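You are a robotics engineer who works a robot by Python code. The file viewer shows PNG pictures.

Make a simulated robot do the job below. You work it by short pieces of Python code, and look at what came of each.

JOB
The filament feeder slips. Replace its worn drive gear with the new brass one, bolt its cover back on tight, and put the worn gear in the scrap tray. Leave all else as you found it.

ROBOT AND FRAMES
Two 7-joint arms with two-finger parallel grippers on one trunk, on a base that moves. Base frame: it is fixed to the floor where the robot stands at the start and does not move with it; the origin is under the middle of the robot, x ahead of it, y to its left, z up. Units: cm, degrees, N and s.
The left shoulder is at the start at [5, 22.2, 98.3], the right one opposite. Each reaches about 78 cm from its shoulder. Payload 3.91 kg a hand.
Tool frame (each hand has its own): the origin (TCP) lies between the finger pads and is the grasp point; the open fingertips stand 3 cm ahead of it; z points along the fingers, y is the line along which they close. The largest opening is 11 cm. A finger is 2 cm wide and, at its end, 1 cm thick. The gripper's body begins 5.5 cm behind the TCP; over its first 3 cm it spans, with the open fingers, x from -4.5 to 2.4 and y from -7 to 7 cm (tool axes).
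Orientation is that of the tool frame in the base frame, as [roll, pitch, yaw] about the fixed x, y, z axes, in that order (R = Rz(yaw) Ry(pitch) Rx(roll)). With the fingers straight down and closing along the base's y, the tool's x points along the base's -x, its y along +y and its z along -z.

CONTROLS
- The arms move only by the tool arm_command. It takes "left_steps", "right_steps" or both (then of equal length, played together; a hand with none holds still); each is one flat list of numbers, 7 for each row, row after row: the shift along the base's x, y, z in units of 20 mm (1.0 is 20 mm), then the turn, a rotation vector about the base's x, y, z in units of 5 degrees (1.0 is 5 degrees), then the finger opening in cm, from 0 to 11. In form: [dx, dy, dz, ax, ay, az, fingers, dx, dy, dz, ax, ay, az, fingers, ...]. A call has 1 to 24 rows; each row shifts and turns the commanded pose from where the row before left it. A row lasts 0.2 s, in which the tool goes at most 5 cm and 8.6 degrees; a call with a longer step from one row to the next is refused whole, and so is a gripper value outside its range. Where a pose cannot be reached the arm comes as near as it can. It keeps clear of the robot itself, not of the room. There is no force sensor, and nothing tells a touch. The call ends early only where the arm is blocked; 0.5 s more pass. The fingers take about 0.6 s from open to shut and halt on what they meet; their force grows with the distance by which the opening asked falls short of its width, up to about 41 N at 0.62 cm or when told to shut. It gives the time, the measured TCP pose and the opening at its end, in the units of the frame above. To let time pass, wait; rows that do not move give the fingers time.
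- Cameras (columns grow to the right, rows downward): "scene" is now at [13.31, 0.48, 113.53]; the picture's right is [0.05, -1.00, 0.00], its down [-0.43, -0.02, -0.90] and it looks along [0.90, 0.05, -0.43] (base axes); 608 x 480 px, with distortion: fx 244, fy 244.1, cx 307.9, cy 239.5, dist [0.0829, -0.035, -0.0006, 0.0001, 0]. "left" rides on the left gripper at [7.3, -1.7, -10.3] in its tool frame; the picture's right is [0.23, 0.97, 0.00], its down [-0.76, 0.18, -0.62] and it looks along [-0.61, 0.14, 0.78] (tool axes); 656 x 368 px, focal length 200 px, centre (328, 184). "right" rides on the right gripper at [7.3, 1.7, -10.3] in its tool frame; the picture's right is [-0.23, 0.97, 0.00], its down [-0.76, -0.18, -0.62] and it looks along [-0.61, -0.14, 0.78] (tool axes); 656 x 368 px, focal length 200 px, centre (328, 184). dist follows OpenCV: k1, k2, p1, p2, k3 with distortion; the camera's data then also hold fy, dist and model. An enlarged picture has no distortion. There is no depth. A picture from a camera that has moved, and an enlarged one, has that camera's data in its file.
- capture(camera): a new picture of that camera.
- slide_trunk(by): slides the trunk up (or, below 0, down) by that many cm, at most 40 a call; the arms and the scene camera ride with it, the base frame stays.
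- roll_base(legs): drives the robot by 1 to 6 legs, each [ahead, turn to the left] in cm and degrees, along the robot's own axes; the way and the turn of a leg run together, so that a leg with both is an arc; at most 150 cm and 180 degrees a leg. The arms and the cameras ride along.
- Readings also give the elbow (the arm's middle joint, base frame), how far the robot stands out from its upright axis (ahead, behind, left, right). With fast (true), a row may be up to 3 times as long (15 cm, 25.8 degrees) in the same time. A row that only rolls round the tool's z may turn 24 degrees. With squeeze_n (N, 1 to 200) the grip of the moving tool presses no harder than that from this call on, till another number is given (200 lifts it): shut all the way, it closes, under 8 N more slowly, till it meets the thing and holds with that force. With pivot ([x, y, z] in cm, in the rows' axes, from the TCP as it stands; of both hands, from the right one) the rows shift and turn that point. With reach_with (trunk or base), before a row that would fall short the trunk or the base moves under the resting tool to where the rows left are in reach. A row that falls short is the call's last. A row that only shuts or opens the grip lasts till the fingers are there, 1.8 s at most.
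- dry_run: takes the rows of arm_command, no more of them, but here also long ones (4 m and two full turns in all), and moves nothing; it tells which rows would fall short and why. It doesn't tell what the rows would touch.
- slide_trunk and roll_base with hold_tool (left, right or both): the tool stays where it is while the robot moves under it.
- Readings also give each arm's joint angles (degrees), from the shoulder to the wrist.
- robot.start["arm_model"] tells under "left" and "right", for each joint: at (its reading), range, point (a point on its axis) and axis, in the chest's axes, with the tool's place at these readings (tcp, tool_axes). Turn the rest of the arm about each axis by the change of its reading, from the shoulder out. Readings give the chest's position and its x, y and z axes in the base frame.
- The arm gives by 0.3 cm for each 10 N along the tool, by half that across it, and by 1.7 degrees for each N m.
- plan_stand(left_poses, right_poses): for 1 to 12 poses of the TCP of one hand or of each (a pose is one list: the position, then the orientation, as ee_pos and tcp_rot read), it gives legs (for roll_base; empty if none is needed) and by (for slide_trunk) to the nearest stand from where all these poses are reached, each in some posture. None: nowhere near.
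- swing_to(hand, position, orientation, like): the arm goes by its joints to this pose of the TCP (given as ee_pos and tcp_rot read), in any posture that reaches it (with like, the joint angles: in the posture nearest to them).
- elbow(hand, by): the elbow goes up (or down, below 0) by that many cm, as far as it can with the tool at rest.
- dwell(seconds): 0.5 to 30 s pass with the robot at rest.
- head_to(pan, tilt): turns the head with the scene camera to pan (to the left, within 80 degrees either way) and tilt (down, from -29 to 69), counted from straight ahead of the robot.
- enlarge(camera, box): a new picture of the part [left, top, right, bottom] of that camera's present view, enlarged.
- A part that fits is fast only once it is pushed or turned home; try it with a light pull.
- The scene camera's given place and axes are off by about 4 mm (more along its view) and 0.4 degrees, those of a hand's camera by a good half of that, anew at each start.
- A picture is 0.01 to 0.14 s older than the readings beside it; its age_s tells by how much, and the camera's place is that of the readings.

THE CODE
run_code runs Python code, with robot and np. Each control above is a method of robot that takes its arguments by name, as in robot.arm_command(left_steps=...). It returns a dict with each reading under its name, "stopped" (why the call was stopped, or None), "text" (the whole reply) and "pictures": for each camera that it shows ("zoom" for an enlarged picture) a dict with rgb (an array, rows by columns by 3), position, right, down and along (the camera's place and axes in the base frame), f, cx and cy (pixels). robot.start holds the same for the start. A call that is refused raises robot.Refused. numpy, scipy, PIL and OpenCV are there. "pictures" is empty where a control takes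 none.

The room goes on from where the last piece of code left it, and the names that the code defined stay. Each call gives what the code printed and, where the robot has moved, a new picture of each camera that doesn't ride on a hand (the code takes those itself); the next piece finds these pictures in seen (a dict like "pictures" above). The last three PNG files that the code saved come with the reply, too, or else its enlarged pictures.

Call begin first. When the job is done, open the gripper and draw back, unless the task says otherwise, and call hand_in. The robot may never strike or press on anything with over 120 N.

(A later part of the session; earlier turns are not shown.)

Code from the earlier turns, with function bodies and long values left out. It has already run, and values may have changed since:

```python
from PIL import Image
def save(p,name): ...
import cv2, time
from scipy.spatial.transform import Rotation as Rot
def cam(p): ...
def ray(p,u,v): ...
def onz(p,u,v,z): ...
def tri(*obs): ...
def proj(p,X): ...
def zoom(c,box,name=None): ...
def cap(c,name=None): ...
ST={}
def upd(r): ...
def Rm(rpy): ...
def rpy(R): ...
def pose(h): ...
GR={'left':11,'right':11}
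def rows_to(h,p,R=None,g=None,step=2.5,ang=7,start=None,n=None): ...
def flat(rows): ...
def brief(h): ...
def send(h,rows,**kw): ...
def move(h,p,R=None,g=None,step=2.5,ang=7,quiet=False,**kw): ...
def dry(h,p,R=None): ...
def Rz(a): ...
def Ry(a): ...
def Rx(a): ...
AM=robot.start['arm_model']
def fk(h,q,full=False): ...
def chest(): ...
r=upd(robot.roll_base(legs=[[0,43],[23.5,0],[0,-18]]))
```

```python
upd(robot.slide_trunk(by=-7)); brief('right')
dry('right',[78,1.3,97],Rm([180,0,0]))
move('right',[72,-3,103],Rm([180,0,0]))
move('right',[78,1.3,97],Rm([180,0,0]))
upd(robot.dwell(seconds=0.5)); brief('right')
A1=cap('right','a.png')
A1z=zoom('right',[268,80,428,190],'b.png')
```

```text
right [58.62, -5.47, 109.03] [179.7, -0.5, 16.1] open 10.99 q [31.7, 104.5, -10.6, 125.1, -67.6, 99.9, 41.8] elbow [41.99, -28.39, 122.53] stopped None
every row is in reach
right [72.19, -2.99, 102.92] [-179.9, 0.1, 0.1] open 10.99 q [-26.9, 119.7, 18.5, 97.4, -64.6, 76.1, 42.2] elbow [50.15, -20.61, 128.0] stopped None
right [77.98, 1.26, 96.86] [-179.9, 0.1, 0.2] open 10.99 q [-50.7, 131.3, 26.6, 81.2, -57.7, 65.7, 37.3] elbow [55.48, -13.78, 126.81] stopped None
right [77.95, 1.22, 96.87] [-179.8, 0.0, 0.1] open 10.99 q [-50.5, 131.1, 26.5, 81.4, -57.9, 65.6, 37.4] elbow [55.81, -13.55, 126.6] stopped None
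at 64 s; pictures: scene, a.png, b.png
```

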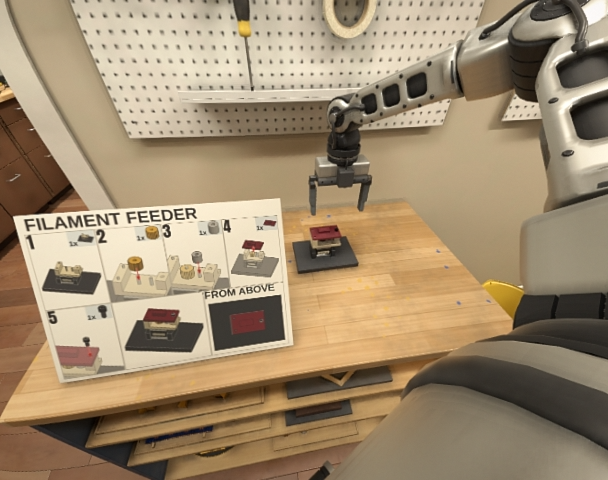

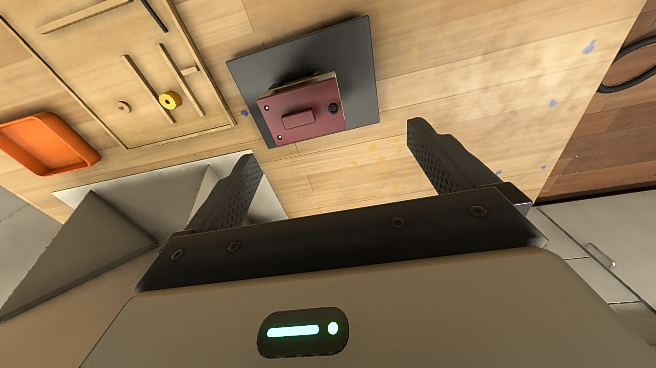

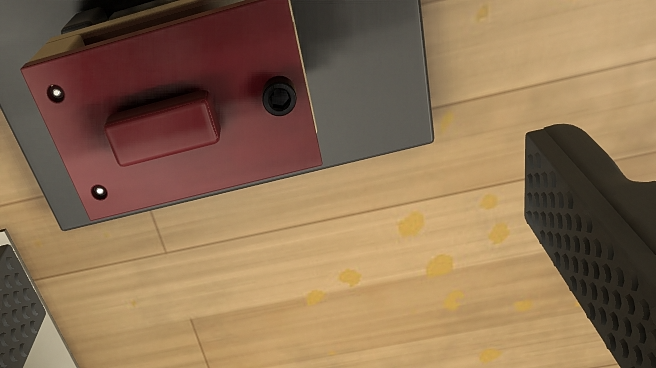

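```python
from scipy.optimize import least_squares
def ik(h,p,R,like,ch=None,w=0.02):
    c,C=ch if ch is not None else chest()
    pl=C.T@(np.array(p,float)-c); Rl=C.T@R
    rg=np.array(AM[h]['range'],float)
    def f(q):
        P,RR=fk(h,q)
        return np.r_[(P-pl)*3,Rot.from_matrix(RR@Rl.T).as_rotvec(degrees=True),w*(q-like)]
    like=np.array(like,float)
    s=least_squares(f,np.clip(like,rg[:,0]+1,rg[:,1]-1),bounds=(rg[:,0],rg[:,1]))
    P,RR,pts,_=fk(h,s.x,True)
    return s.x.round(1),round(float(np.linalg.norm(s.fun[:6])),2),(C@pts[3]+c).round(1)
move('right',[72,-3,106],Rm([180,0,0]),quiet=True)
move('right',[56,-25,110],Rm([180,0,0]))
q,e,el=ik('right',[56,-25,110],Rm([180,0,0]),[120,70,-110,100,-70,90,40]); print(q,e,el)
print(ik('right',[79,1.3,90],Rm([180,0,0]),[110,40,-110,70,-70,70,40]))
```

```text
right [56.01, -24.88, 110.01] [-179.9, 0.0, -0.3] open 10.99 q [56.5, 132.9, -52.3, 109.9, -65.2, 92.9, 11.7] elbow [27.31, -28.78, 126.91] stopped None
[ 88.6 119.9 -61.9 109.5 -79.7 115.   18.4] 0.05 [ 30.8 -31.3 116.5]
(array([ 102.6,   56.9, -122.3,   75.9,  -77.5,   70.9,   41.3]), 0.01, array([ 57.2, -15.3, 118. ]))
at 68 s; pictures: scene
```

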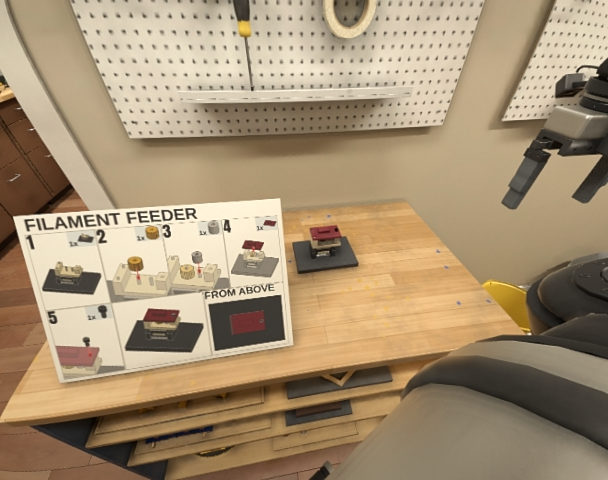

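```python
q,e,el=ik('right',[66,-12,103],Rm([180,0,0]),[115,75,-115,100,-70,90,40]); print(q,e,el)
upd(robot.swing_to(hand='right',position=[66,-12,103],orientation=[180,0,0],like=[float(x) for x in q])); brief('right')
move('right',[79,1.3,95],Rm([180,0,0]))
```

```text
[ 120.7   95.5 -105.2  108.9  -87.7  105.4   40.4] 0.02 [ 43.6 -28.5 114.3]
right [65.92, -12.1, 102.76] [180.0, 0.1, -0.1] open 10.99 q [104.5, 95.1, -88.6, 108.9, -85.9, 105.4, 40.8] elbow [43.78, -28.57, 114.31] stopped None
right [79.05, 1.26, 95.29] [180.0, 0.1, -0.1] open 10.99 q [91.6, 60.8, -94.2, 77.5, -88.5, 87.6, 43.1] elbow [56.57, -16.59, 115.55] stopped None
at 73 s; pictures: scene
```

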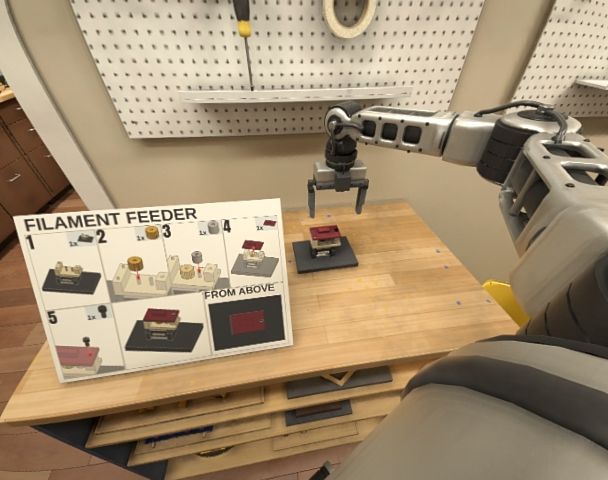

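```python
def D(yaw): return Rm([180,0,yaw])
def spin(h,deg,g=None,per=20,**kw):
    # roll about the tool z; deg is about the base +z when the hand points down
    p,R=pose(h); ax=-R[:,2]; n=int(np.ceil(abs(deg)/per))
    return send(h,[[0,0,0]+list(ax*deg/n/5)+[GR[h] if g is None else g]]*n,**kw)
def settle(t=0.5): return upd(robot.dwell(seconds=t))
def look(c,X,half=55,name=None,full=None):
    r=robot.capture(camera=c); p=r['pictures'][c]
    if full: save(p,full)
    u,v=proj(p,X); H,W=p['rgb'].shape[:2]; hv=half*H/W
    u=np.clip(u,half,W-half); v=np.clip(v,hv,H-hv)
    z=zoom(c,[u-half,v-hv,u+half,v+hv],name)
    if c!='scene': z['tool']=pose(c); z['hand']=c
    return z
def mosaic(ps,name,cols=2):
    ims=[p['rgb'] if isinstance(p,dict) else p for p in ps]
    while len(ims)%cols: ims.append(np.zeros_like(ims[0]))
    Image.fromarray(np.vstack([np.hstack(ims[i:i+cols]) for i in range(0,len(ims),cols)])).save(name)
CV=[]
move('right',[79,1.3,94],D(0)); settle()
for yaw in(0,90,180,-90):
    cur=ST['right_tcp_rot'][2]
    if yaw==-90: spin('right',-270)
    elif yaw: spin('right',90)
    move('right',[79,1.3,94],D(yaw),quiet=True); settle(); brief('right')
    CV.append(look('right',[79,4.5,87.5],half=75))
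mosaic(CV,'a.png')
```

```text
right [78.98, 1.34, 93.99] [180.0, 0.1, -0.1] open 10.99 q [90.2, 60.9, -94.5, 77.8, -88.9, 85.8, 43.3] elbow [56.7, -16.82, 115.15] stopped None
right [79.13, 1.38, 93.99] [-179.9, -0.4, 0.4] open 10.99 q [90.1, 61.0, -94.5, 78.1, -89.4, 85.4, 43.0] elbow [56.32, -16.87, 115.01] stopped None
right [79.04, 1.2, 94.08] [179.7, 0.1, 90.0] open 10.99 q [89.3, 60.8, -93.3, 77.6, -89.7, 86.1, -46.8] elbow [56.6, -16.89, 115.42] stopped None
right [78.94, 1.3, 93.97] [179.8, 0.1, 180.0] open 10.99 q [88.9, 61.0, -92.9, 77.6, -89.6, 86.0, -137.1] elbow [56.45, -16.81, 114.76] stopped None
right [79.29, 1.31, 94.01] [179.7, 0.1, -89.8] open 10.99 q [86.7, 60.5, -90.3, 76.6, -90.6, 86.5, 132.0] elbow [56.72, -16.51, 114.83] stopped None
at 85 s; pictures: scene, a.png
```

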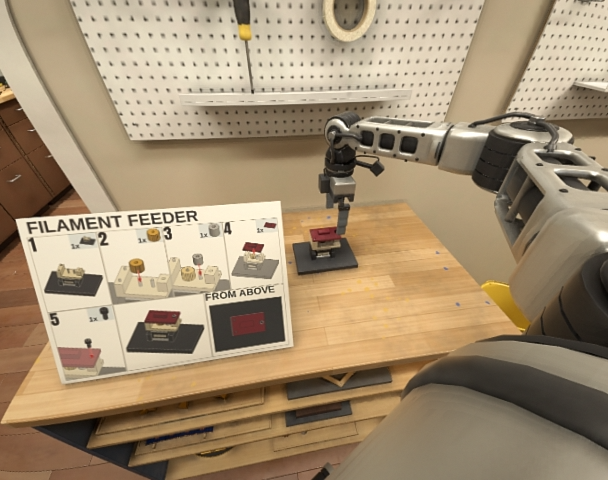

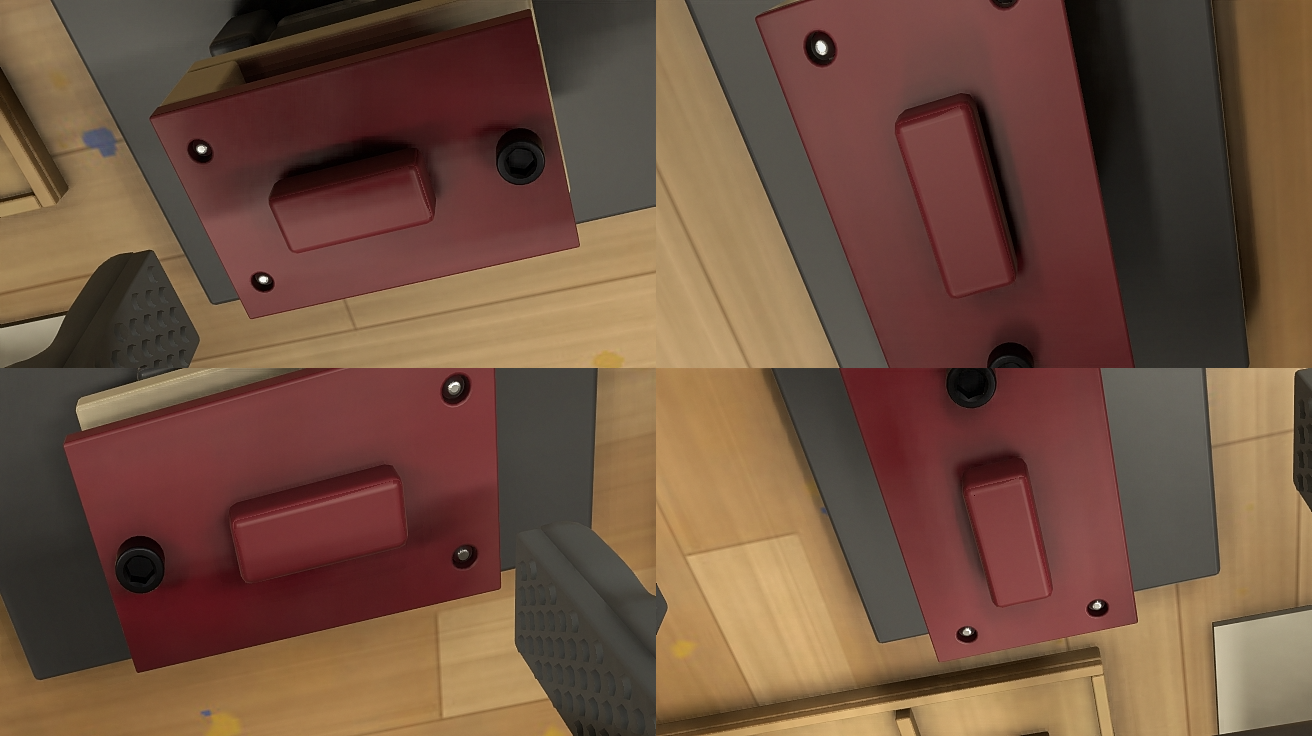

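```python
CAL={'left':np.zeros(6),'right':np.zeros(6)}
def corr(p,c=None):
    if 'tool' not in p: return p
    if c is None: c=CAL[p['hand']]
    Rt=p['tool'][1]; dR=Rt@Rot.from_rotvec(np.radians(c[3:])).as_matrix()@Rt.T
    q=dict(p); q['position']=np.array(p['position'])+Rt@c[:3]
    for k in('right','down','along'): q[k]=dR@np.array(p[k])
    q.pop('tool'); q['T']=p['tool']
    return q
def bundle(obs,show=True):
    names=list(obs); X0=np.array([tri(*obs[n])[0] for n in names])
    def f(x):
        res=[]
        for i,n in enumerate(names):
            for p,u,v in obs[n]:
                q=corr(p,x[:6]); X=x[6+3*i:9+3*i]
                res+=list((proj(q,X)-[u,v])/q['f']*np.linalg.norm(X-q['position'])/0.04)
        return np.r_[res,x[:3]/0.25,x[3:6]/0.25]
    s=least_squares(f,np.r_[np.zeros(6),X0.ravel()])
    if show:
        print('cal',s.x[:6].round(3),'rms cm',np.sqrt(np.mean(s.fun[:-6]**2))*0.04)
        for i,n in enumerate(names): print(n,s.x[6+3*i:9+3*i].round(2),X0[i].round(2))
    return s.x[:6],{n:s.x[6+3*i:9+3*i] for i,n in enumerate(names)}
a,b,c,d=CV
OBS=dict(cFL=[(a,151,117),(c,500,221),(d,284,293)],cFR=[(a,530,10),(c,137,304)],cNR=[(a,579,246),(c,65,77)],cNL=[(a,250,319),(b,100,17),(d,481,254)],
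 pinF=[(a,201,149),(c,463,185),(d,311,264)],pinN=[(a,263,280),(b,165,47),(c,454,19),(d,441,237)],bolt=[(a,521,161),(c,140,200),(d,315,20)],bNL=[(a,213,303),(d,563,205)])
cal,PT=bundle(OBS)
for p in CV: print(p['position'],p['tool'][1].T@(p['position']-p['tool'][0]),p['f'],p['age_s'])
```

```text
cal [-0.123  0.007 -0.006  0.238 -0.061 -0.006] rms cm 0.017642754666814402
cFL [80.87  7.8  87.05] [80.9   7.93 86.67]
cFR [ 8.118e+01 -7.000e-02  8.689e+01] [81.23 -0.1  86.5 ]
cNR [76.1  -0.18 87.06] [76.04 -0.21 86.68]
cNL [75.81  7.72 86.99] [75.74  7.84 86.59]
pinF [79.99  7.11 86.94] [80.    7.24 86.56]
pinN [76.73  7.04 86.94] [76.68  7.15 86.55]
bolt [78.55  0.68 87.6 ] [78.53  0.67 87.24]
bNL [72.18 12.26 79.34] [71.98 12.49 78.73]
[ 86.07  -0.27 104.25] [  6.99977069   1.68058494 -10.21433035] 876.8 0.016
[ 80.55   8.66 104.24] [  7.4422561    1.56324479 -10.16495892] 876.8 0.016
[ 71.66   2.86 104.25] [  7.26204694   1.59591869 -10.28718221] 876.8 0.032
[ 77.5   -6.08 104.32] [  7.36570113   1.8698103  -10.3132224 ] 876.8 0.032
at 85 s; pictures: none, as the robot has not moved
```

```python
CAL['right']=cal
np.set_printoptions(suppress=True,precision=3,linewidth=160)
for i in range(5):
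    r=settle(0.5); rc=robot.capture(camera='right'); p=rc['pictures']['right']
    print(ST['right_ee_pos'],ST['right_tcp_rot'],ST['chest position'],p['position'],p['along'],p['right'])
print(rc.keys())
```

```text
[79.29, 1.3, 94.02] [179.7, 0.1, -89.8] [16.62, 16.04, 115.65] [ 77.5   -6.09 104.32] [ 0.135  0.61  -0.781] [-0.975  0.222  0.005]
[79.19, 1.41, 93.99] [179.7, 0.1, -89.8] [16.62, 16.04, 115.65] [ 77.54  -6.12 104.19] [ 0.134  0.609 -0.782] [-0.975  0.221  0.004]
[79.19, 1.42, 93.99] [179.7, 0.1, -89.8] [16.62, 16.04, 115.65] [ 77.54  -6.11 104.18] [ 0.134  0.609 -0.782] [-0.975  0.22   0.004]
[79.19, 1.42, 93.99] [179.7, 0.1, -89.8] [16.62, 16.04, 115.65] [ 77.54  -6.11 104.18] [ 0.134  0.609 -0.782] [-0.975  0.22   0.004]
[79.19, 1.41, 93.99] [179.7, 0.1, -89.8] [16.62, 16.04, 115.65] [ 77.54  -6.12 104.18] [ 0.134  0.609 -0.782] [-0.975  0.221  0.004]
dict_keys(['stopped', 'text', 'taken', 'pictures'])
at 87 s; pictures: scene
```

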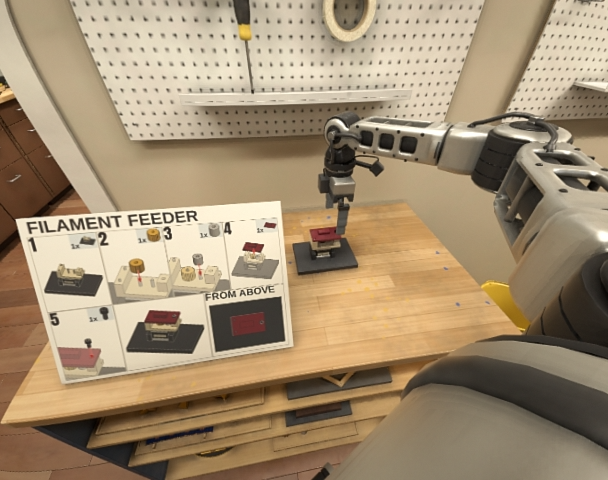

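```python
spin('right',90); move('right',[78.55,0.7,94],D(0)); settle()
def gray(p): return cv2.cvtColor(p['rgb'],cv2.COLOR_RGB2GRAY).astype(np.float32)
def match(p0,p1,u,v,hw=40):
    g0,g1=gray(p0),gray(p1); u,v=int(u),int(v)
    T=g0[max(0,v-hw):v+hw,max(0,u-hw):u+hw]; m=cv2.matchTemplate(g1,T,cv2.TM_CCOEFF_NORMED)
    j,i=np.unravel_index(m.argmax(),m.shape)
    def sub(a,b,c): return 0.5*(a-c)/(a-2*b+c)
    di=sub(m[j,i-1],m[j,i],m[j,i+1]) if 0<i<m.shape[1]-1 else 0
    dj=sub(m[j-1,i],m[j,i],m[j+1,i]) if 0<j<m.shape[0]-1 else 0
    return np.array([i+di+u-max(0,u-hw),j+dj+v-max(0,v-hw)])
box=[275,95,385,157]
z0=zoom('right',box,'a.png'); u,v=proj(z0,PT['bolt']+[0,0,-0.35]); print(u,v)
P0=onz(z0,int(u),int(v),87.3)
for d in([0,0,0],[0,0,0],[0,0,0],[0.05,0,0],[0.05,0,0],[0,0.05,0],[0,0.05,0],[-0.1,-0.1,0],[0,0,2],[0,0,-2],[3,0,0],[-3,0,0]):
    send('right',[list(np.array(d)/2)+[0,0,0,11]]); settle()
    if abs(sum(d))>1 and sum(d)>0: continue
    z1=zoom('right',box); m=match(z0,z1,u,v)
    print(d,'hand moved',(P0-onz(z0,*m,87.3))[:2],ST['right_ee_pos'],ST['right_tcp_rot'],ST['clock'])
```

```text
right [78.63, 0.71, 94.05] [-179.8, 0.0, 0.3] open 10.99 q [87.4, 62.5, -89.4, 79.2, -90.8, 87.9, 42.8] elbow [56.15, -18.03, 113.86] stopped None
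323.557199542354 209.5442869887117
[0, 0, 0] hand moved [0.004 0.013] [78.65, 0.7, 94.06] [-179.7, 0.0, 0.2] 90.5
[0, 0, 0] hand moved [0.005 0.011] [78.65, 0.7, 94.06] [-179.8, 0.1, 0.2] 91.3
[0, 0, 0] hand moved [0.003 0.005] [78.65, 0.69, 94.06] [-179.8, 0.1, 0.2] 92.1
[0.05, 0, 0] hand moved [ 0.055 -0.008] [78.67, 0.79, 94.1] [-179.8, 0.0, 0.3] 93.3
[0.05, 0, 0] hand moved [ 0.06  -0.021] [78.67, 0.78, 94.1] [-179.8, 0.1, 0.2] 94.0
[0, 0.05, 0] hand moved [ 0.06  -0.015] [78.67, 0.78, 94.1] [-179.8, 0.1, 0.2] 94.8
[0, 0.05, 0] hand moved [0.072 0.096] [78.71, 0.74, 94.05] [-179.9, 0.0, 0.2] 95.7
[-0.1, -0.1, 0] hand moved [ 0.058 -0.013] [78.69, 0.7, 94.04] [-179.9, 0.0, 0.2] 96.7
[0, 0, -2] hand moved [ 0.024 -0.163] [78.7, 0.46, 94.02] [-179.9, 0.0, 0.2] 99.0
[-3, 0, 0] hand moved [-0.065 -0.216] [78.45, 0.45, 94.17] [-179.8, 0.0, 0.2] 101.2
at 101 s; pictures: scene, a.png
```

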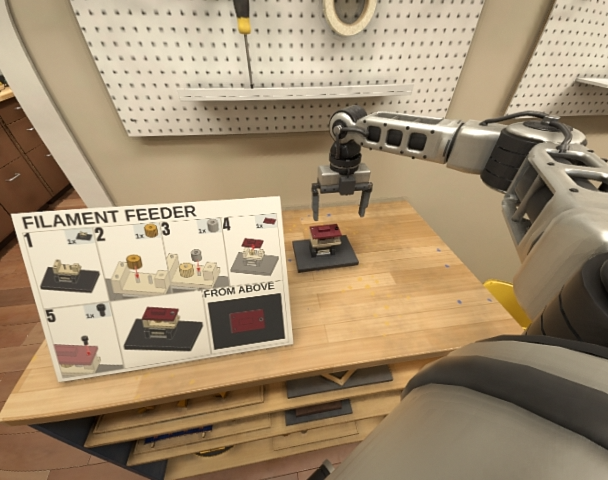

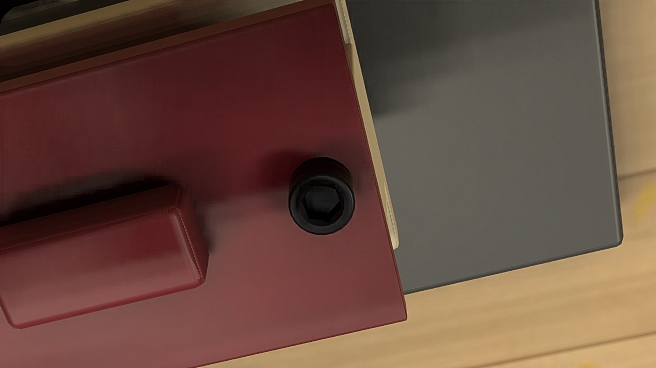

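```python
from PIL import ImageDraw
def rect(p,center,z=None,half=3.0,px=600,name=None,grid=0.5,gain=1.0,marks=()):
    # top view on the plane z: up = +x, left = +y
    q=corr(p); cx,cy=center[0],center[1]; z=center[2] if z is None else z
    s=px/(2*half); j,i=np.mgrid[0:px,0:px]
    X=np.stack([cx+half-j/s,cy+half-i/s,np.full(i.shape,z,float)],-1)-q['position']
    w=X@q['along']; U=q['cx']+q['f']*(X@q['right'])/w; V=q['cy']+q['f']*(X@q['down'])/w
    im=cv2.remap(p['rgb'],U.astype(np.float32),V.astype(np.float32),cv2.INTER_CUBIC)
    if gain!=1: im=(255*(im/255.)**(1/gain)).astype(np.uint8)
    I=Image.fromarray(im); dr=ImageDraw.Draw(I)
    if grid:
        for x in np.arange(np.ceil((cx-half)/grid)*grid,cx+half,grid):
            jj=(cx+half-x)*s; dr.line([0,jj,8,jj],fill=(0,255,255)); dr.text((10,jj-5),'%.1f'%x,fill=(0,255,255))
            for y in np.arange(np.ceil((cy-half)/grid)*grid,cy+half,grid):
                ii=(cy+half-y)*s; dr.ellipse([ii-1,jj-1,ii+1,jj+1],fill=(0,255,255))
        for y in np.arange(np.ceil((cy-half)/grid)*grid,cy+half,grid):
            ii=(cy+half-y)*s; dr.line([ii,0,ii,8],fill=(0,255,255)); dr.text((ii-10,10),'%.1f'%y,fill=(0,255,255))
    for m in marks:
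        ii=(cy+half-m[1])*s; jj=(cx+half-m[0])*s; dr.line([ii-6,jj,ii+6,jj],fill=(255,255,0)); dr.line([ii,jj-6,ii,jj+6],fill=(255,255,0))
    im=np.array(I)
    if name: I.save(name)
    return im
A,B,C_,D_=[corr(p) for p in CV]
print('handle NR',tri((A,433,220),(C_,231,146),(D_,369,109)))
print('handle NL',tri((A,291,251),(C_,398,104),(D_,396,231)))
mosaic([rect(p,[78.5,3.3,88.0],half=3.5,gain=1.5) for p in CV],'a.png')
```

```text
handle NR (array([77.813,  2.671, 87.895]), [0.02, 0.042, 0.045])
handle NL (array([77.744,  5.799, 87.916]), [0.043, 0.066, 0.075])
at 101 s; pictures: a.png
```

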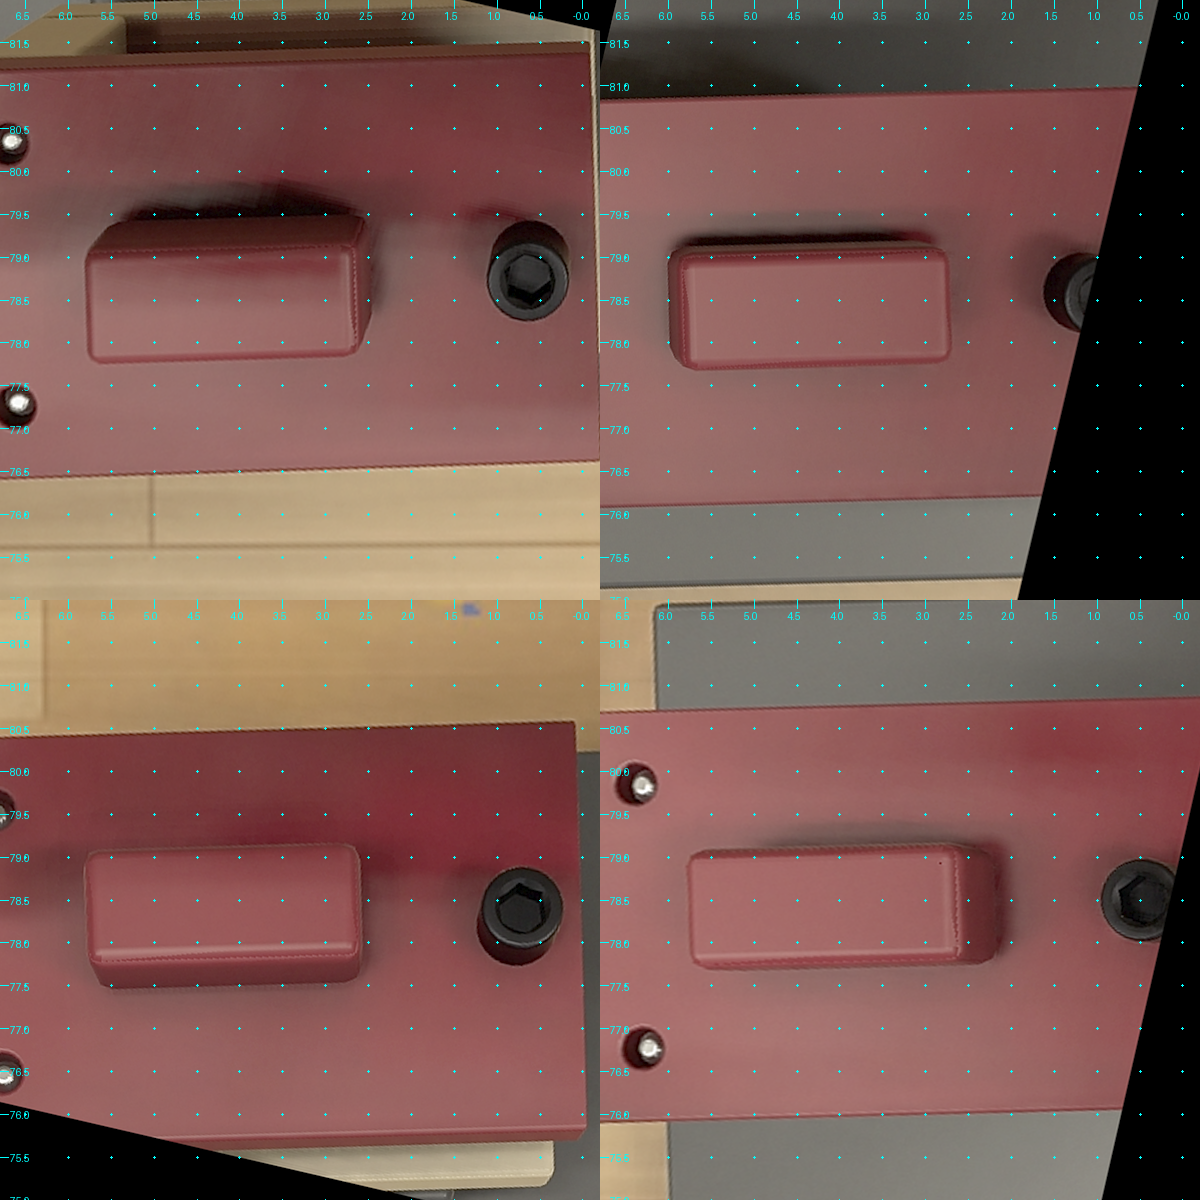

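```python
def grip(h,g,**kw):
    r=send(h,[[0,0,0,0,0,0,g]],**kw); print(h,'opening',ST[h+'_opening']); return r
grip('right',1.6); move('right',[78.55,0.68,93],D(90)); settle()
F1=look('right',[78.55,0.68,89.5],half=55,name='a.png')
F2=look('scene',[78.55,0.68,90],half=50,name='b.png')
```

```text
right opening 1.58
right [78.55, 0.82, 92.95] [-180.0, 0.1, 89.7] open 1.58 q [84.2, 61.8, -87.7, 78.7, -92.1, 86.7, -46.5] elbow [56.13, -17.58, 113.53] stopped None
at 106 s; pictures: scene, a.png, b.png
```

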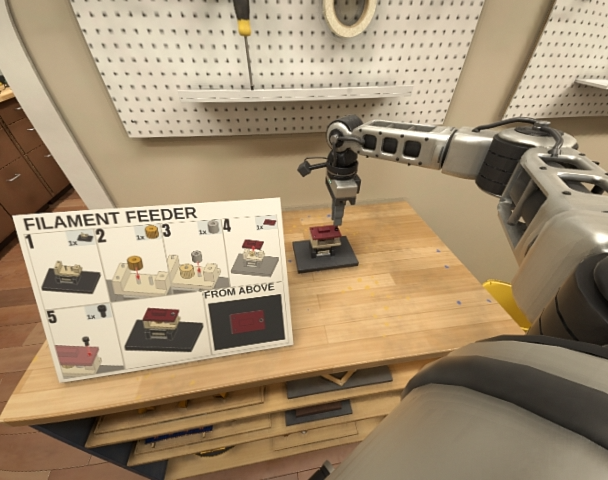

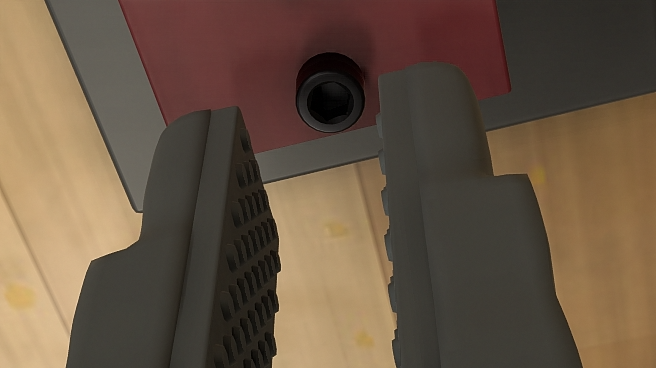

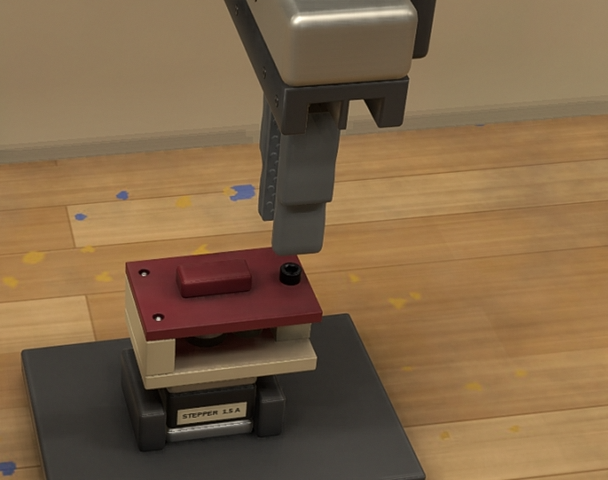

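```python
ALLP=list(CV)+[F1]
SP=[]
for dy in(0,90,-90,-90,-90,-30,120):
    if dy: spin('right',dy)
    settle(0.7); p=look('right',[78.55,0.68,87.6],half=55); SP.append(p); brief('right')
ALLP+=SP
def meanmount(ps):
    Rs=Rot.from_matrix([p['tool'][1].T@np.array([p['right'],p['down'],p['along']]).T for p in ps]).mean().as_matrix()
    t=np.array([p['tool'][1].T@(p['position']-p['tool'][0]) for p in ps])
    return t.mean(0),t.std(0),Rs
t,s,Rs=meanmount(ALLP); print(t,s,Rs.T)
MOUNT={'right':(np.array([7.3,1.7,-10.3]),Rs)}
MOUNT['left']=(np.array([7.3,-1.7,-10.3]),np.diag([1,-1,1])@Rs@np.diag([-1,1,1]))
def fixcam(p):
    P,R=p['tool']; t,Rc=MOUNT[p['hand']]; q=dict(p)
    q['position']=P+R@t; q['right'],q['down'],q['along']=(R@Rc).T
    return q
mosaic([rect(fixcam(p),[78.55,0.68,87.6],half=1.0,px=320,gain=2.2,marks=[(78.55,0.68)]) for p in SP],'a.png',cols=4)
```

```text
right [78.56, 0.82, 92.95] [-180.0, 0.1, 89.7] open 1.58 q [84.3, 61.8, -87.7, 78.7, -92.1, 86.7, -46.5] elbow [56.13, -17.58, 113.53] stopped None
right [78.74, 0.8, 92.87] [179.8, -0.2, 179.7] open 1.58 q [84.4, 61.6, -87.9, 78.1, -91.8, 86.8, -137.0] elbow [56.56, -17.14, 113.44] stopped None
right [78.72, 0.88, 92.86] [-179.4, -0.3, 89.7] open 1.58 q [85.3, 61.6, -88.7, 77.8, -90.9, 87.0, -47.2] elbow [56.49, -16.99, 113.41] stopped None
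right [78.75, 0.86, 92.83] [-179.9, 0.5, -0.1] open 1.58 q [83.3, 61.3, -86.6, 77.6, -92.2, 87.2, 42.7] elbow [56.49, -16.99, 113.41] stopped None
right [78.7, 0.97, 92.99] [179.6, 0.4, -90.0] open 1.58 q [82.9, 61.6, -85.9, 78.0, -92.3, 87.2, 132.7] elbow [56.16, -17.25, 113.38] stopped None
right [78.63, 0.97, 92.94] [179.6, 0.2, -120.2] open 1.58 q [82.1, 61.5, -84.8, 78.1, -93.0, 87.6, 163.0] elbow [56.66, -17.17, 113.42] stopped None
right [78.67, 0.97, 92.95] [-179.6, 0.1, -0.2] open 1.58 q [81.1, 61.5, -84.0, 78.1, -93.4, 87.2, 42.9] elbow [56.36, -17.5, 113.29] stopped None
[  7.302   1.673 -10.247] [0.145 0.095 0.08 ] [[-0.226  0.974  0.001]
 [-0.762 -0.177 -0.623]
 [-0.607 -0.141  0.782]]
at 119 s; pictures: scene, a.png
```

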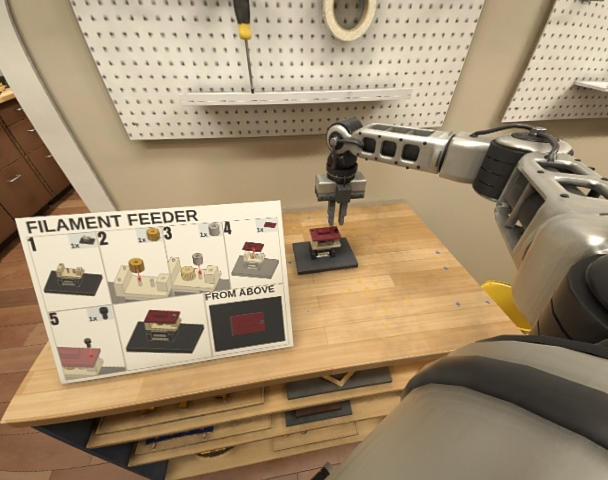

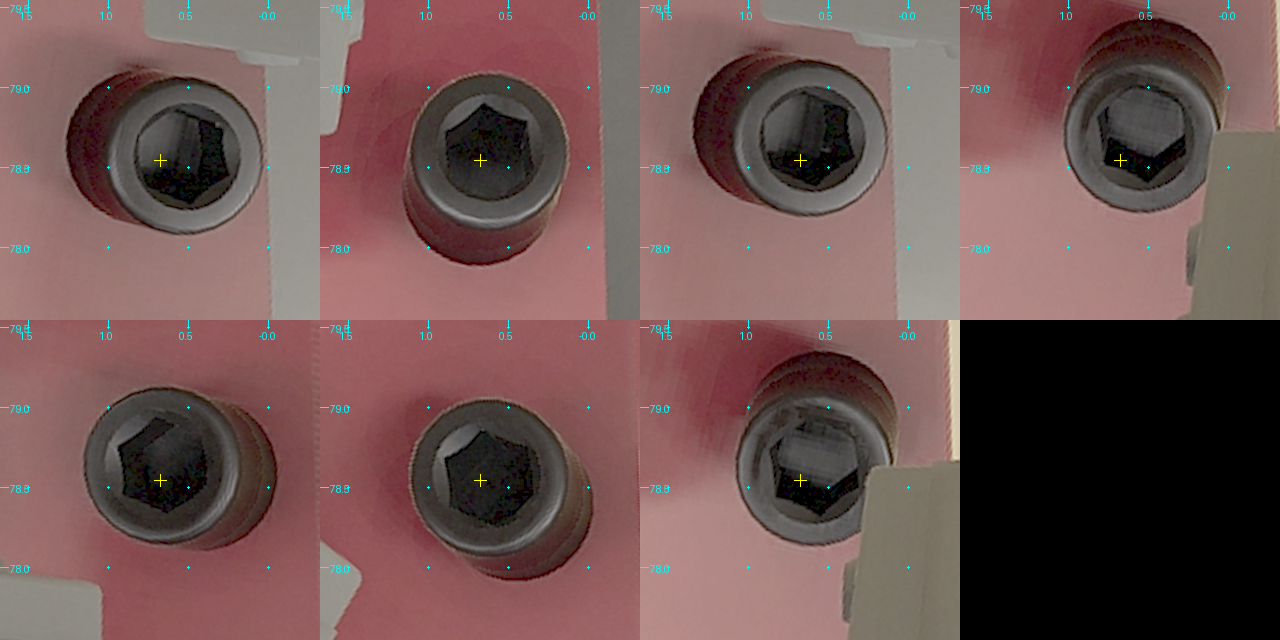

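```python
def cc(p): return corr(fixcam(p))
def intool(p,u,v,zt):
    q=cc(p); o,d=ray(q,u,v); P,R=p['tool']; o=R.T@(o-P); d=R.T@d
    return o+d*(zt-o[2])/d[2]
for uv in[(238,106),(380,75),(210,110),(412,66)]: print(intool(F1,*uv,3.0))
BOLT=np.array([78.62,0.61,87.6])
spin('right',-85); move('right',[78.62,0.61,91.3],D(-85)); settle()
p=look('right',BOLT,half=55,name='a.png'); brief('right')
rect(fixcam(p),BOLT,half=1.5,px=450,gain=2,name='b.png',marks=[pose('right')[0]])
F2=look('scene',[78.55,0.68,88],half=50,name='c.png')
```

```text
[ 1.036 -0.831  3.   ]
[1.045 0.933 3.   ]
[ 1.062 -1.178  3.   ]
[1.071 1.327 3.   ]
right [78.7, 0.68, 91.09] [179.8, -0.1, -85.0] open 1.58 q [77.0, 61.3, -81.2, 77.7, -95.4, 86.4, 127.3] elbow [56.13, -17.2, 112.27] stopped None
right [78.67, 0.71, 91.13] [179.8, -0.1, -84.8] open 1.58 q [77.1, 61.3, -81.2, 77.7, -95.4, 86.4, 127.4] elbow [56.13, -17.2, 112.27] stopped None
at 121 s; pictures: scene, a.png, b.png, c.png
```

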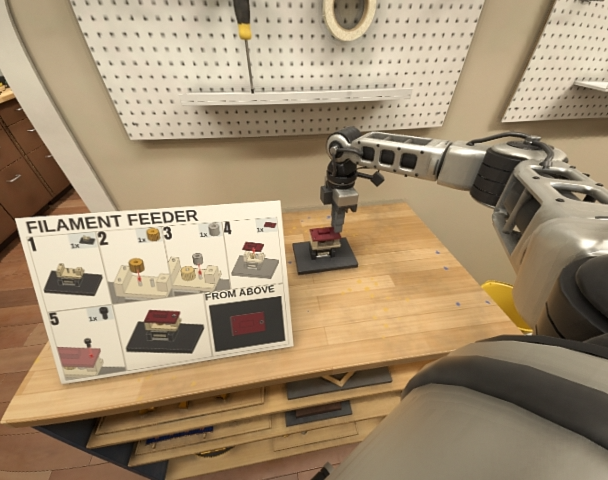

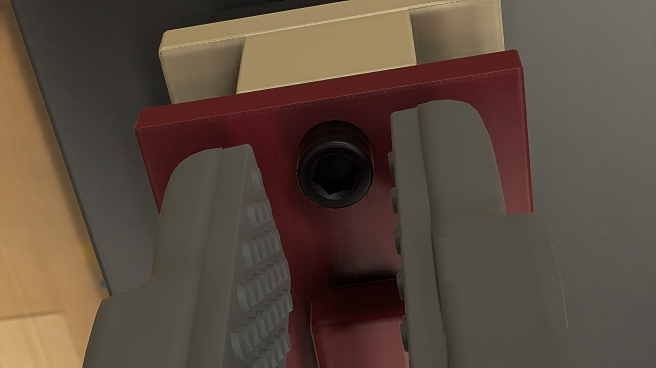

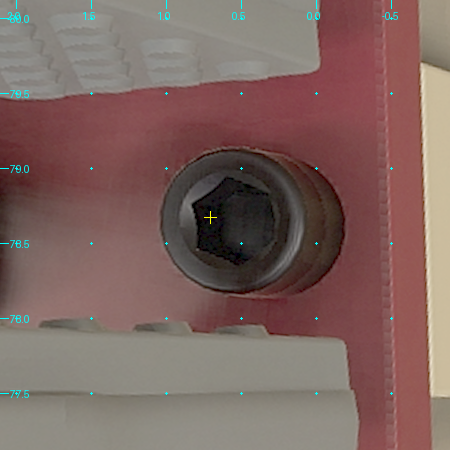

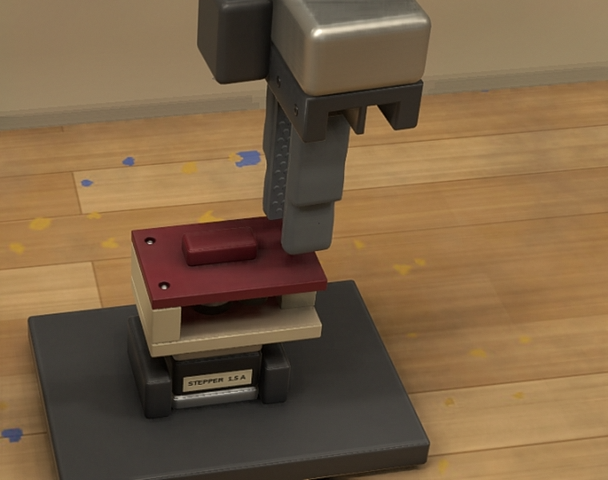

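```python
BOLT=np.array([78.64,0.59,87.6])
def nudge(h,d,rv=(0,0,0),n=1,g=None,**kw):
    return send(h,[list(np.array(d,float)/2/n)+list(np.array(rv,float)/5/n)+[GR[h] if g is None else g]]*n,**kw)
nudge('right',[-0.02,-0.12,-0.95],n=3); settle(); brief('right')
p0=look('right',BOLT,half=55)
grip('right',0); settle(); brief('right')
p1=look('right',BOLT,half=55)
spin('right',30,per=5); settle(); brief('right')
p2=look('right',BOLT,half=55)
mosaic([p0,p1,p2],'a.png')
mosaic([rect(fixcam(p),BOLT,half=1.5,px=400,gain=2.2,marks=[p['tool'][0]]) for p in(p0,p1,p2)],'b.png',cols=3)
```

```text
right [78.59, 0.62, 90.3] [179.7, 0.0, -84.9] open 1.58 q [77.2, 61.4, -83.6, 77.6, -94.8, 84.2, 127.3] elbow [56.08, -17.5, 112.23] stopped None
right opening 0.85
right [78.69, 0.7, 90.2] [179.8, 0.0, -84.9] open 0.85 q [77.3, 61.4, -83.6, 77.5, -94.9, 84.1, 127.3] elbow [56.08, -17.5, 112.23] stopped None
right [78.71, 0.71, 90.21] [179.9, -0.2, -55.0] open 0.85 q [77.1, 61.3, -83.3, 77.6, -95.2, 84.2, 97.5] elbow [56.13, -17.25, 112.44] stopped None
at 126 s; pictures: scene, a.png, b.png
```

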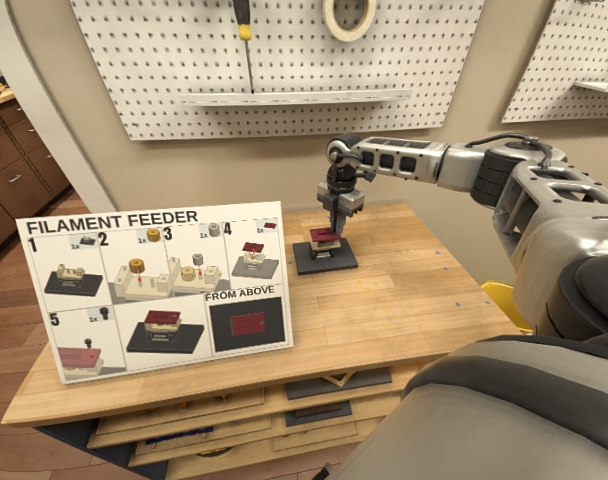

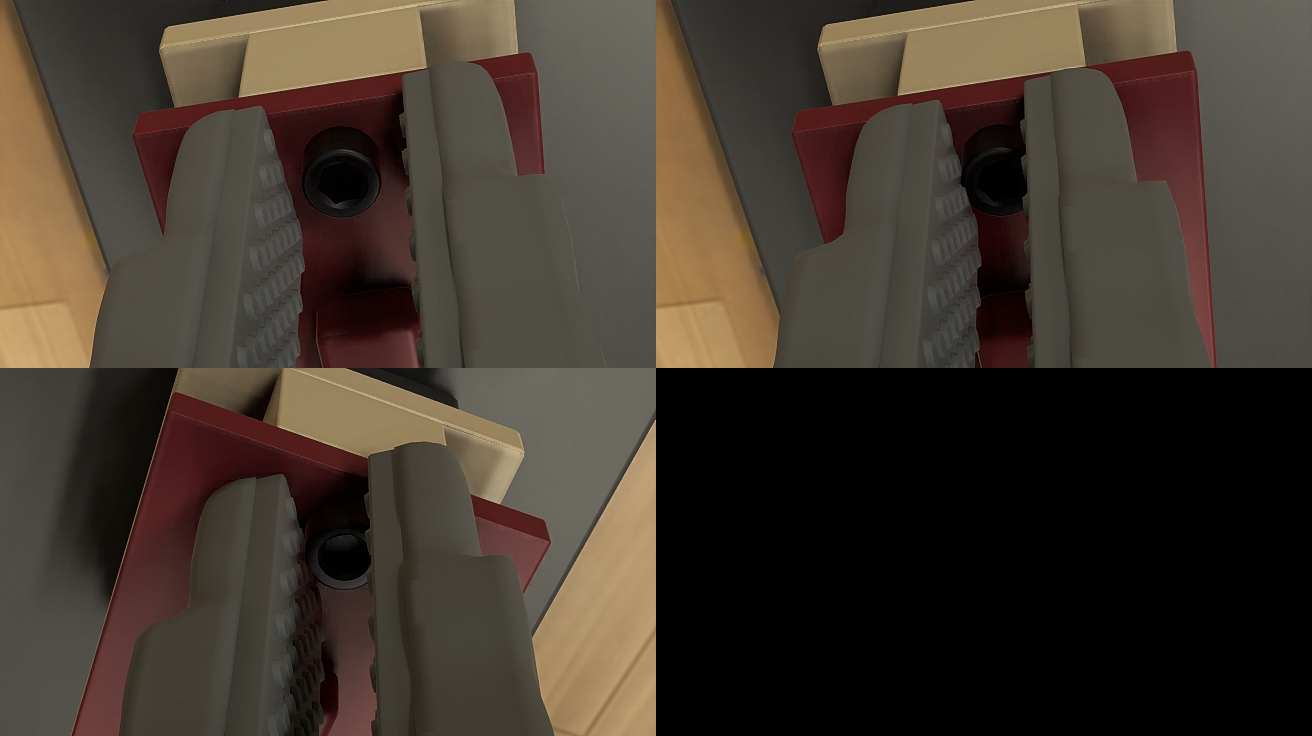

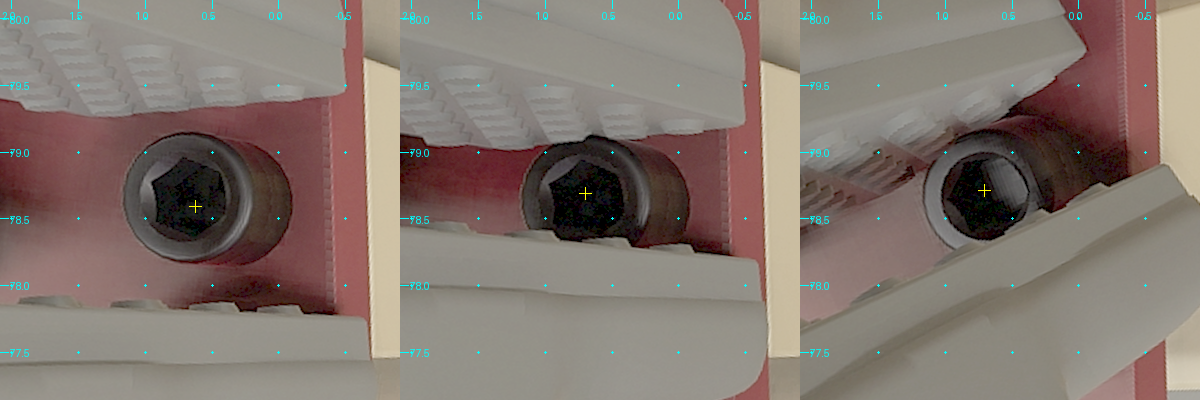

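```python
grip('right',1.8); settle()
p3=look('right',BOLT,half=55)
mosaic([rect(fixcam(p),BOLT,half=0.8,px=480,gain=2.6,grid=0) for p in(p0,p3)],'b.png',cols=2)
```

```text
right opening 1.81
at 127 s; pictures: scene, b.png
```

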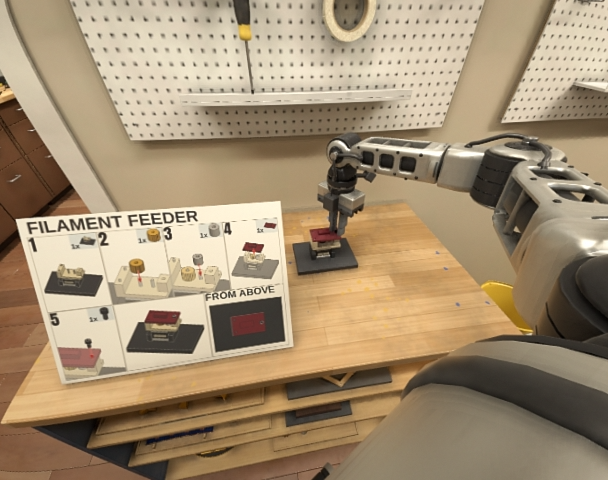

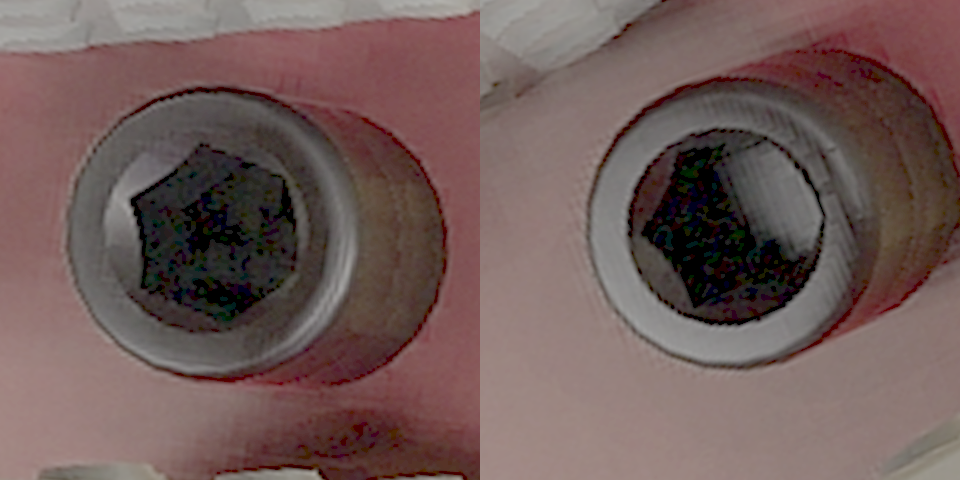

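```python
TURNS=28
grip('right',0)
spin('right',250,per=12); settle(); brief('right'); TURNS+=250
p4=look('right',BOLT,half=55)
grip('right',1.4); nudge('right',[0,0,1.4],n=2); settle(); brief('right')
p5=look('right',BOLT,half=55)
s1=look('scene',[78.55,2,87],half=40,name='c.png')
mosaic([p4,p5],'a.png')
mosaic([rect(fixcam(p),BOLT,half=1.2,px=480,gain=2.4,marks=[p['tool'][0]]) for p in(p4,p5)],'b.png',cols=2)
```

```text
right opening 0.87
right [78.67, 0.58, 90.26] [180.0, 0.1, -164.8] open 0.87 q [78.7, 61.5, -85.8, 77.8, -94.1, 83.3, -152.7] elbow [56.37, -17.35, 112.78] stopped None
right opening 1.38
right [78.46, 0.79, 91.72] [-179.5, -0.2, -164.7] open 1.38 q [81.4, 61.9, -85.6, 78.7, -93.7, 86.4, -152.2] elbow [56.15, -17.55, 112.92] stopped None
at 135 s; pictures: scene, c.png, a.png, b.png
```

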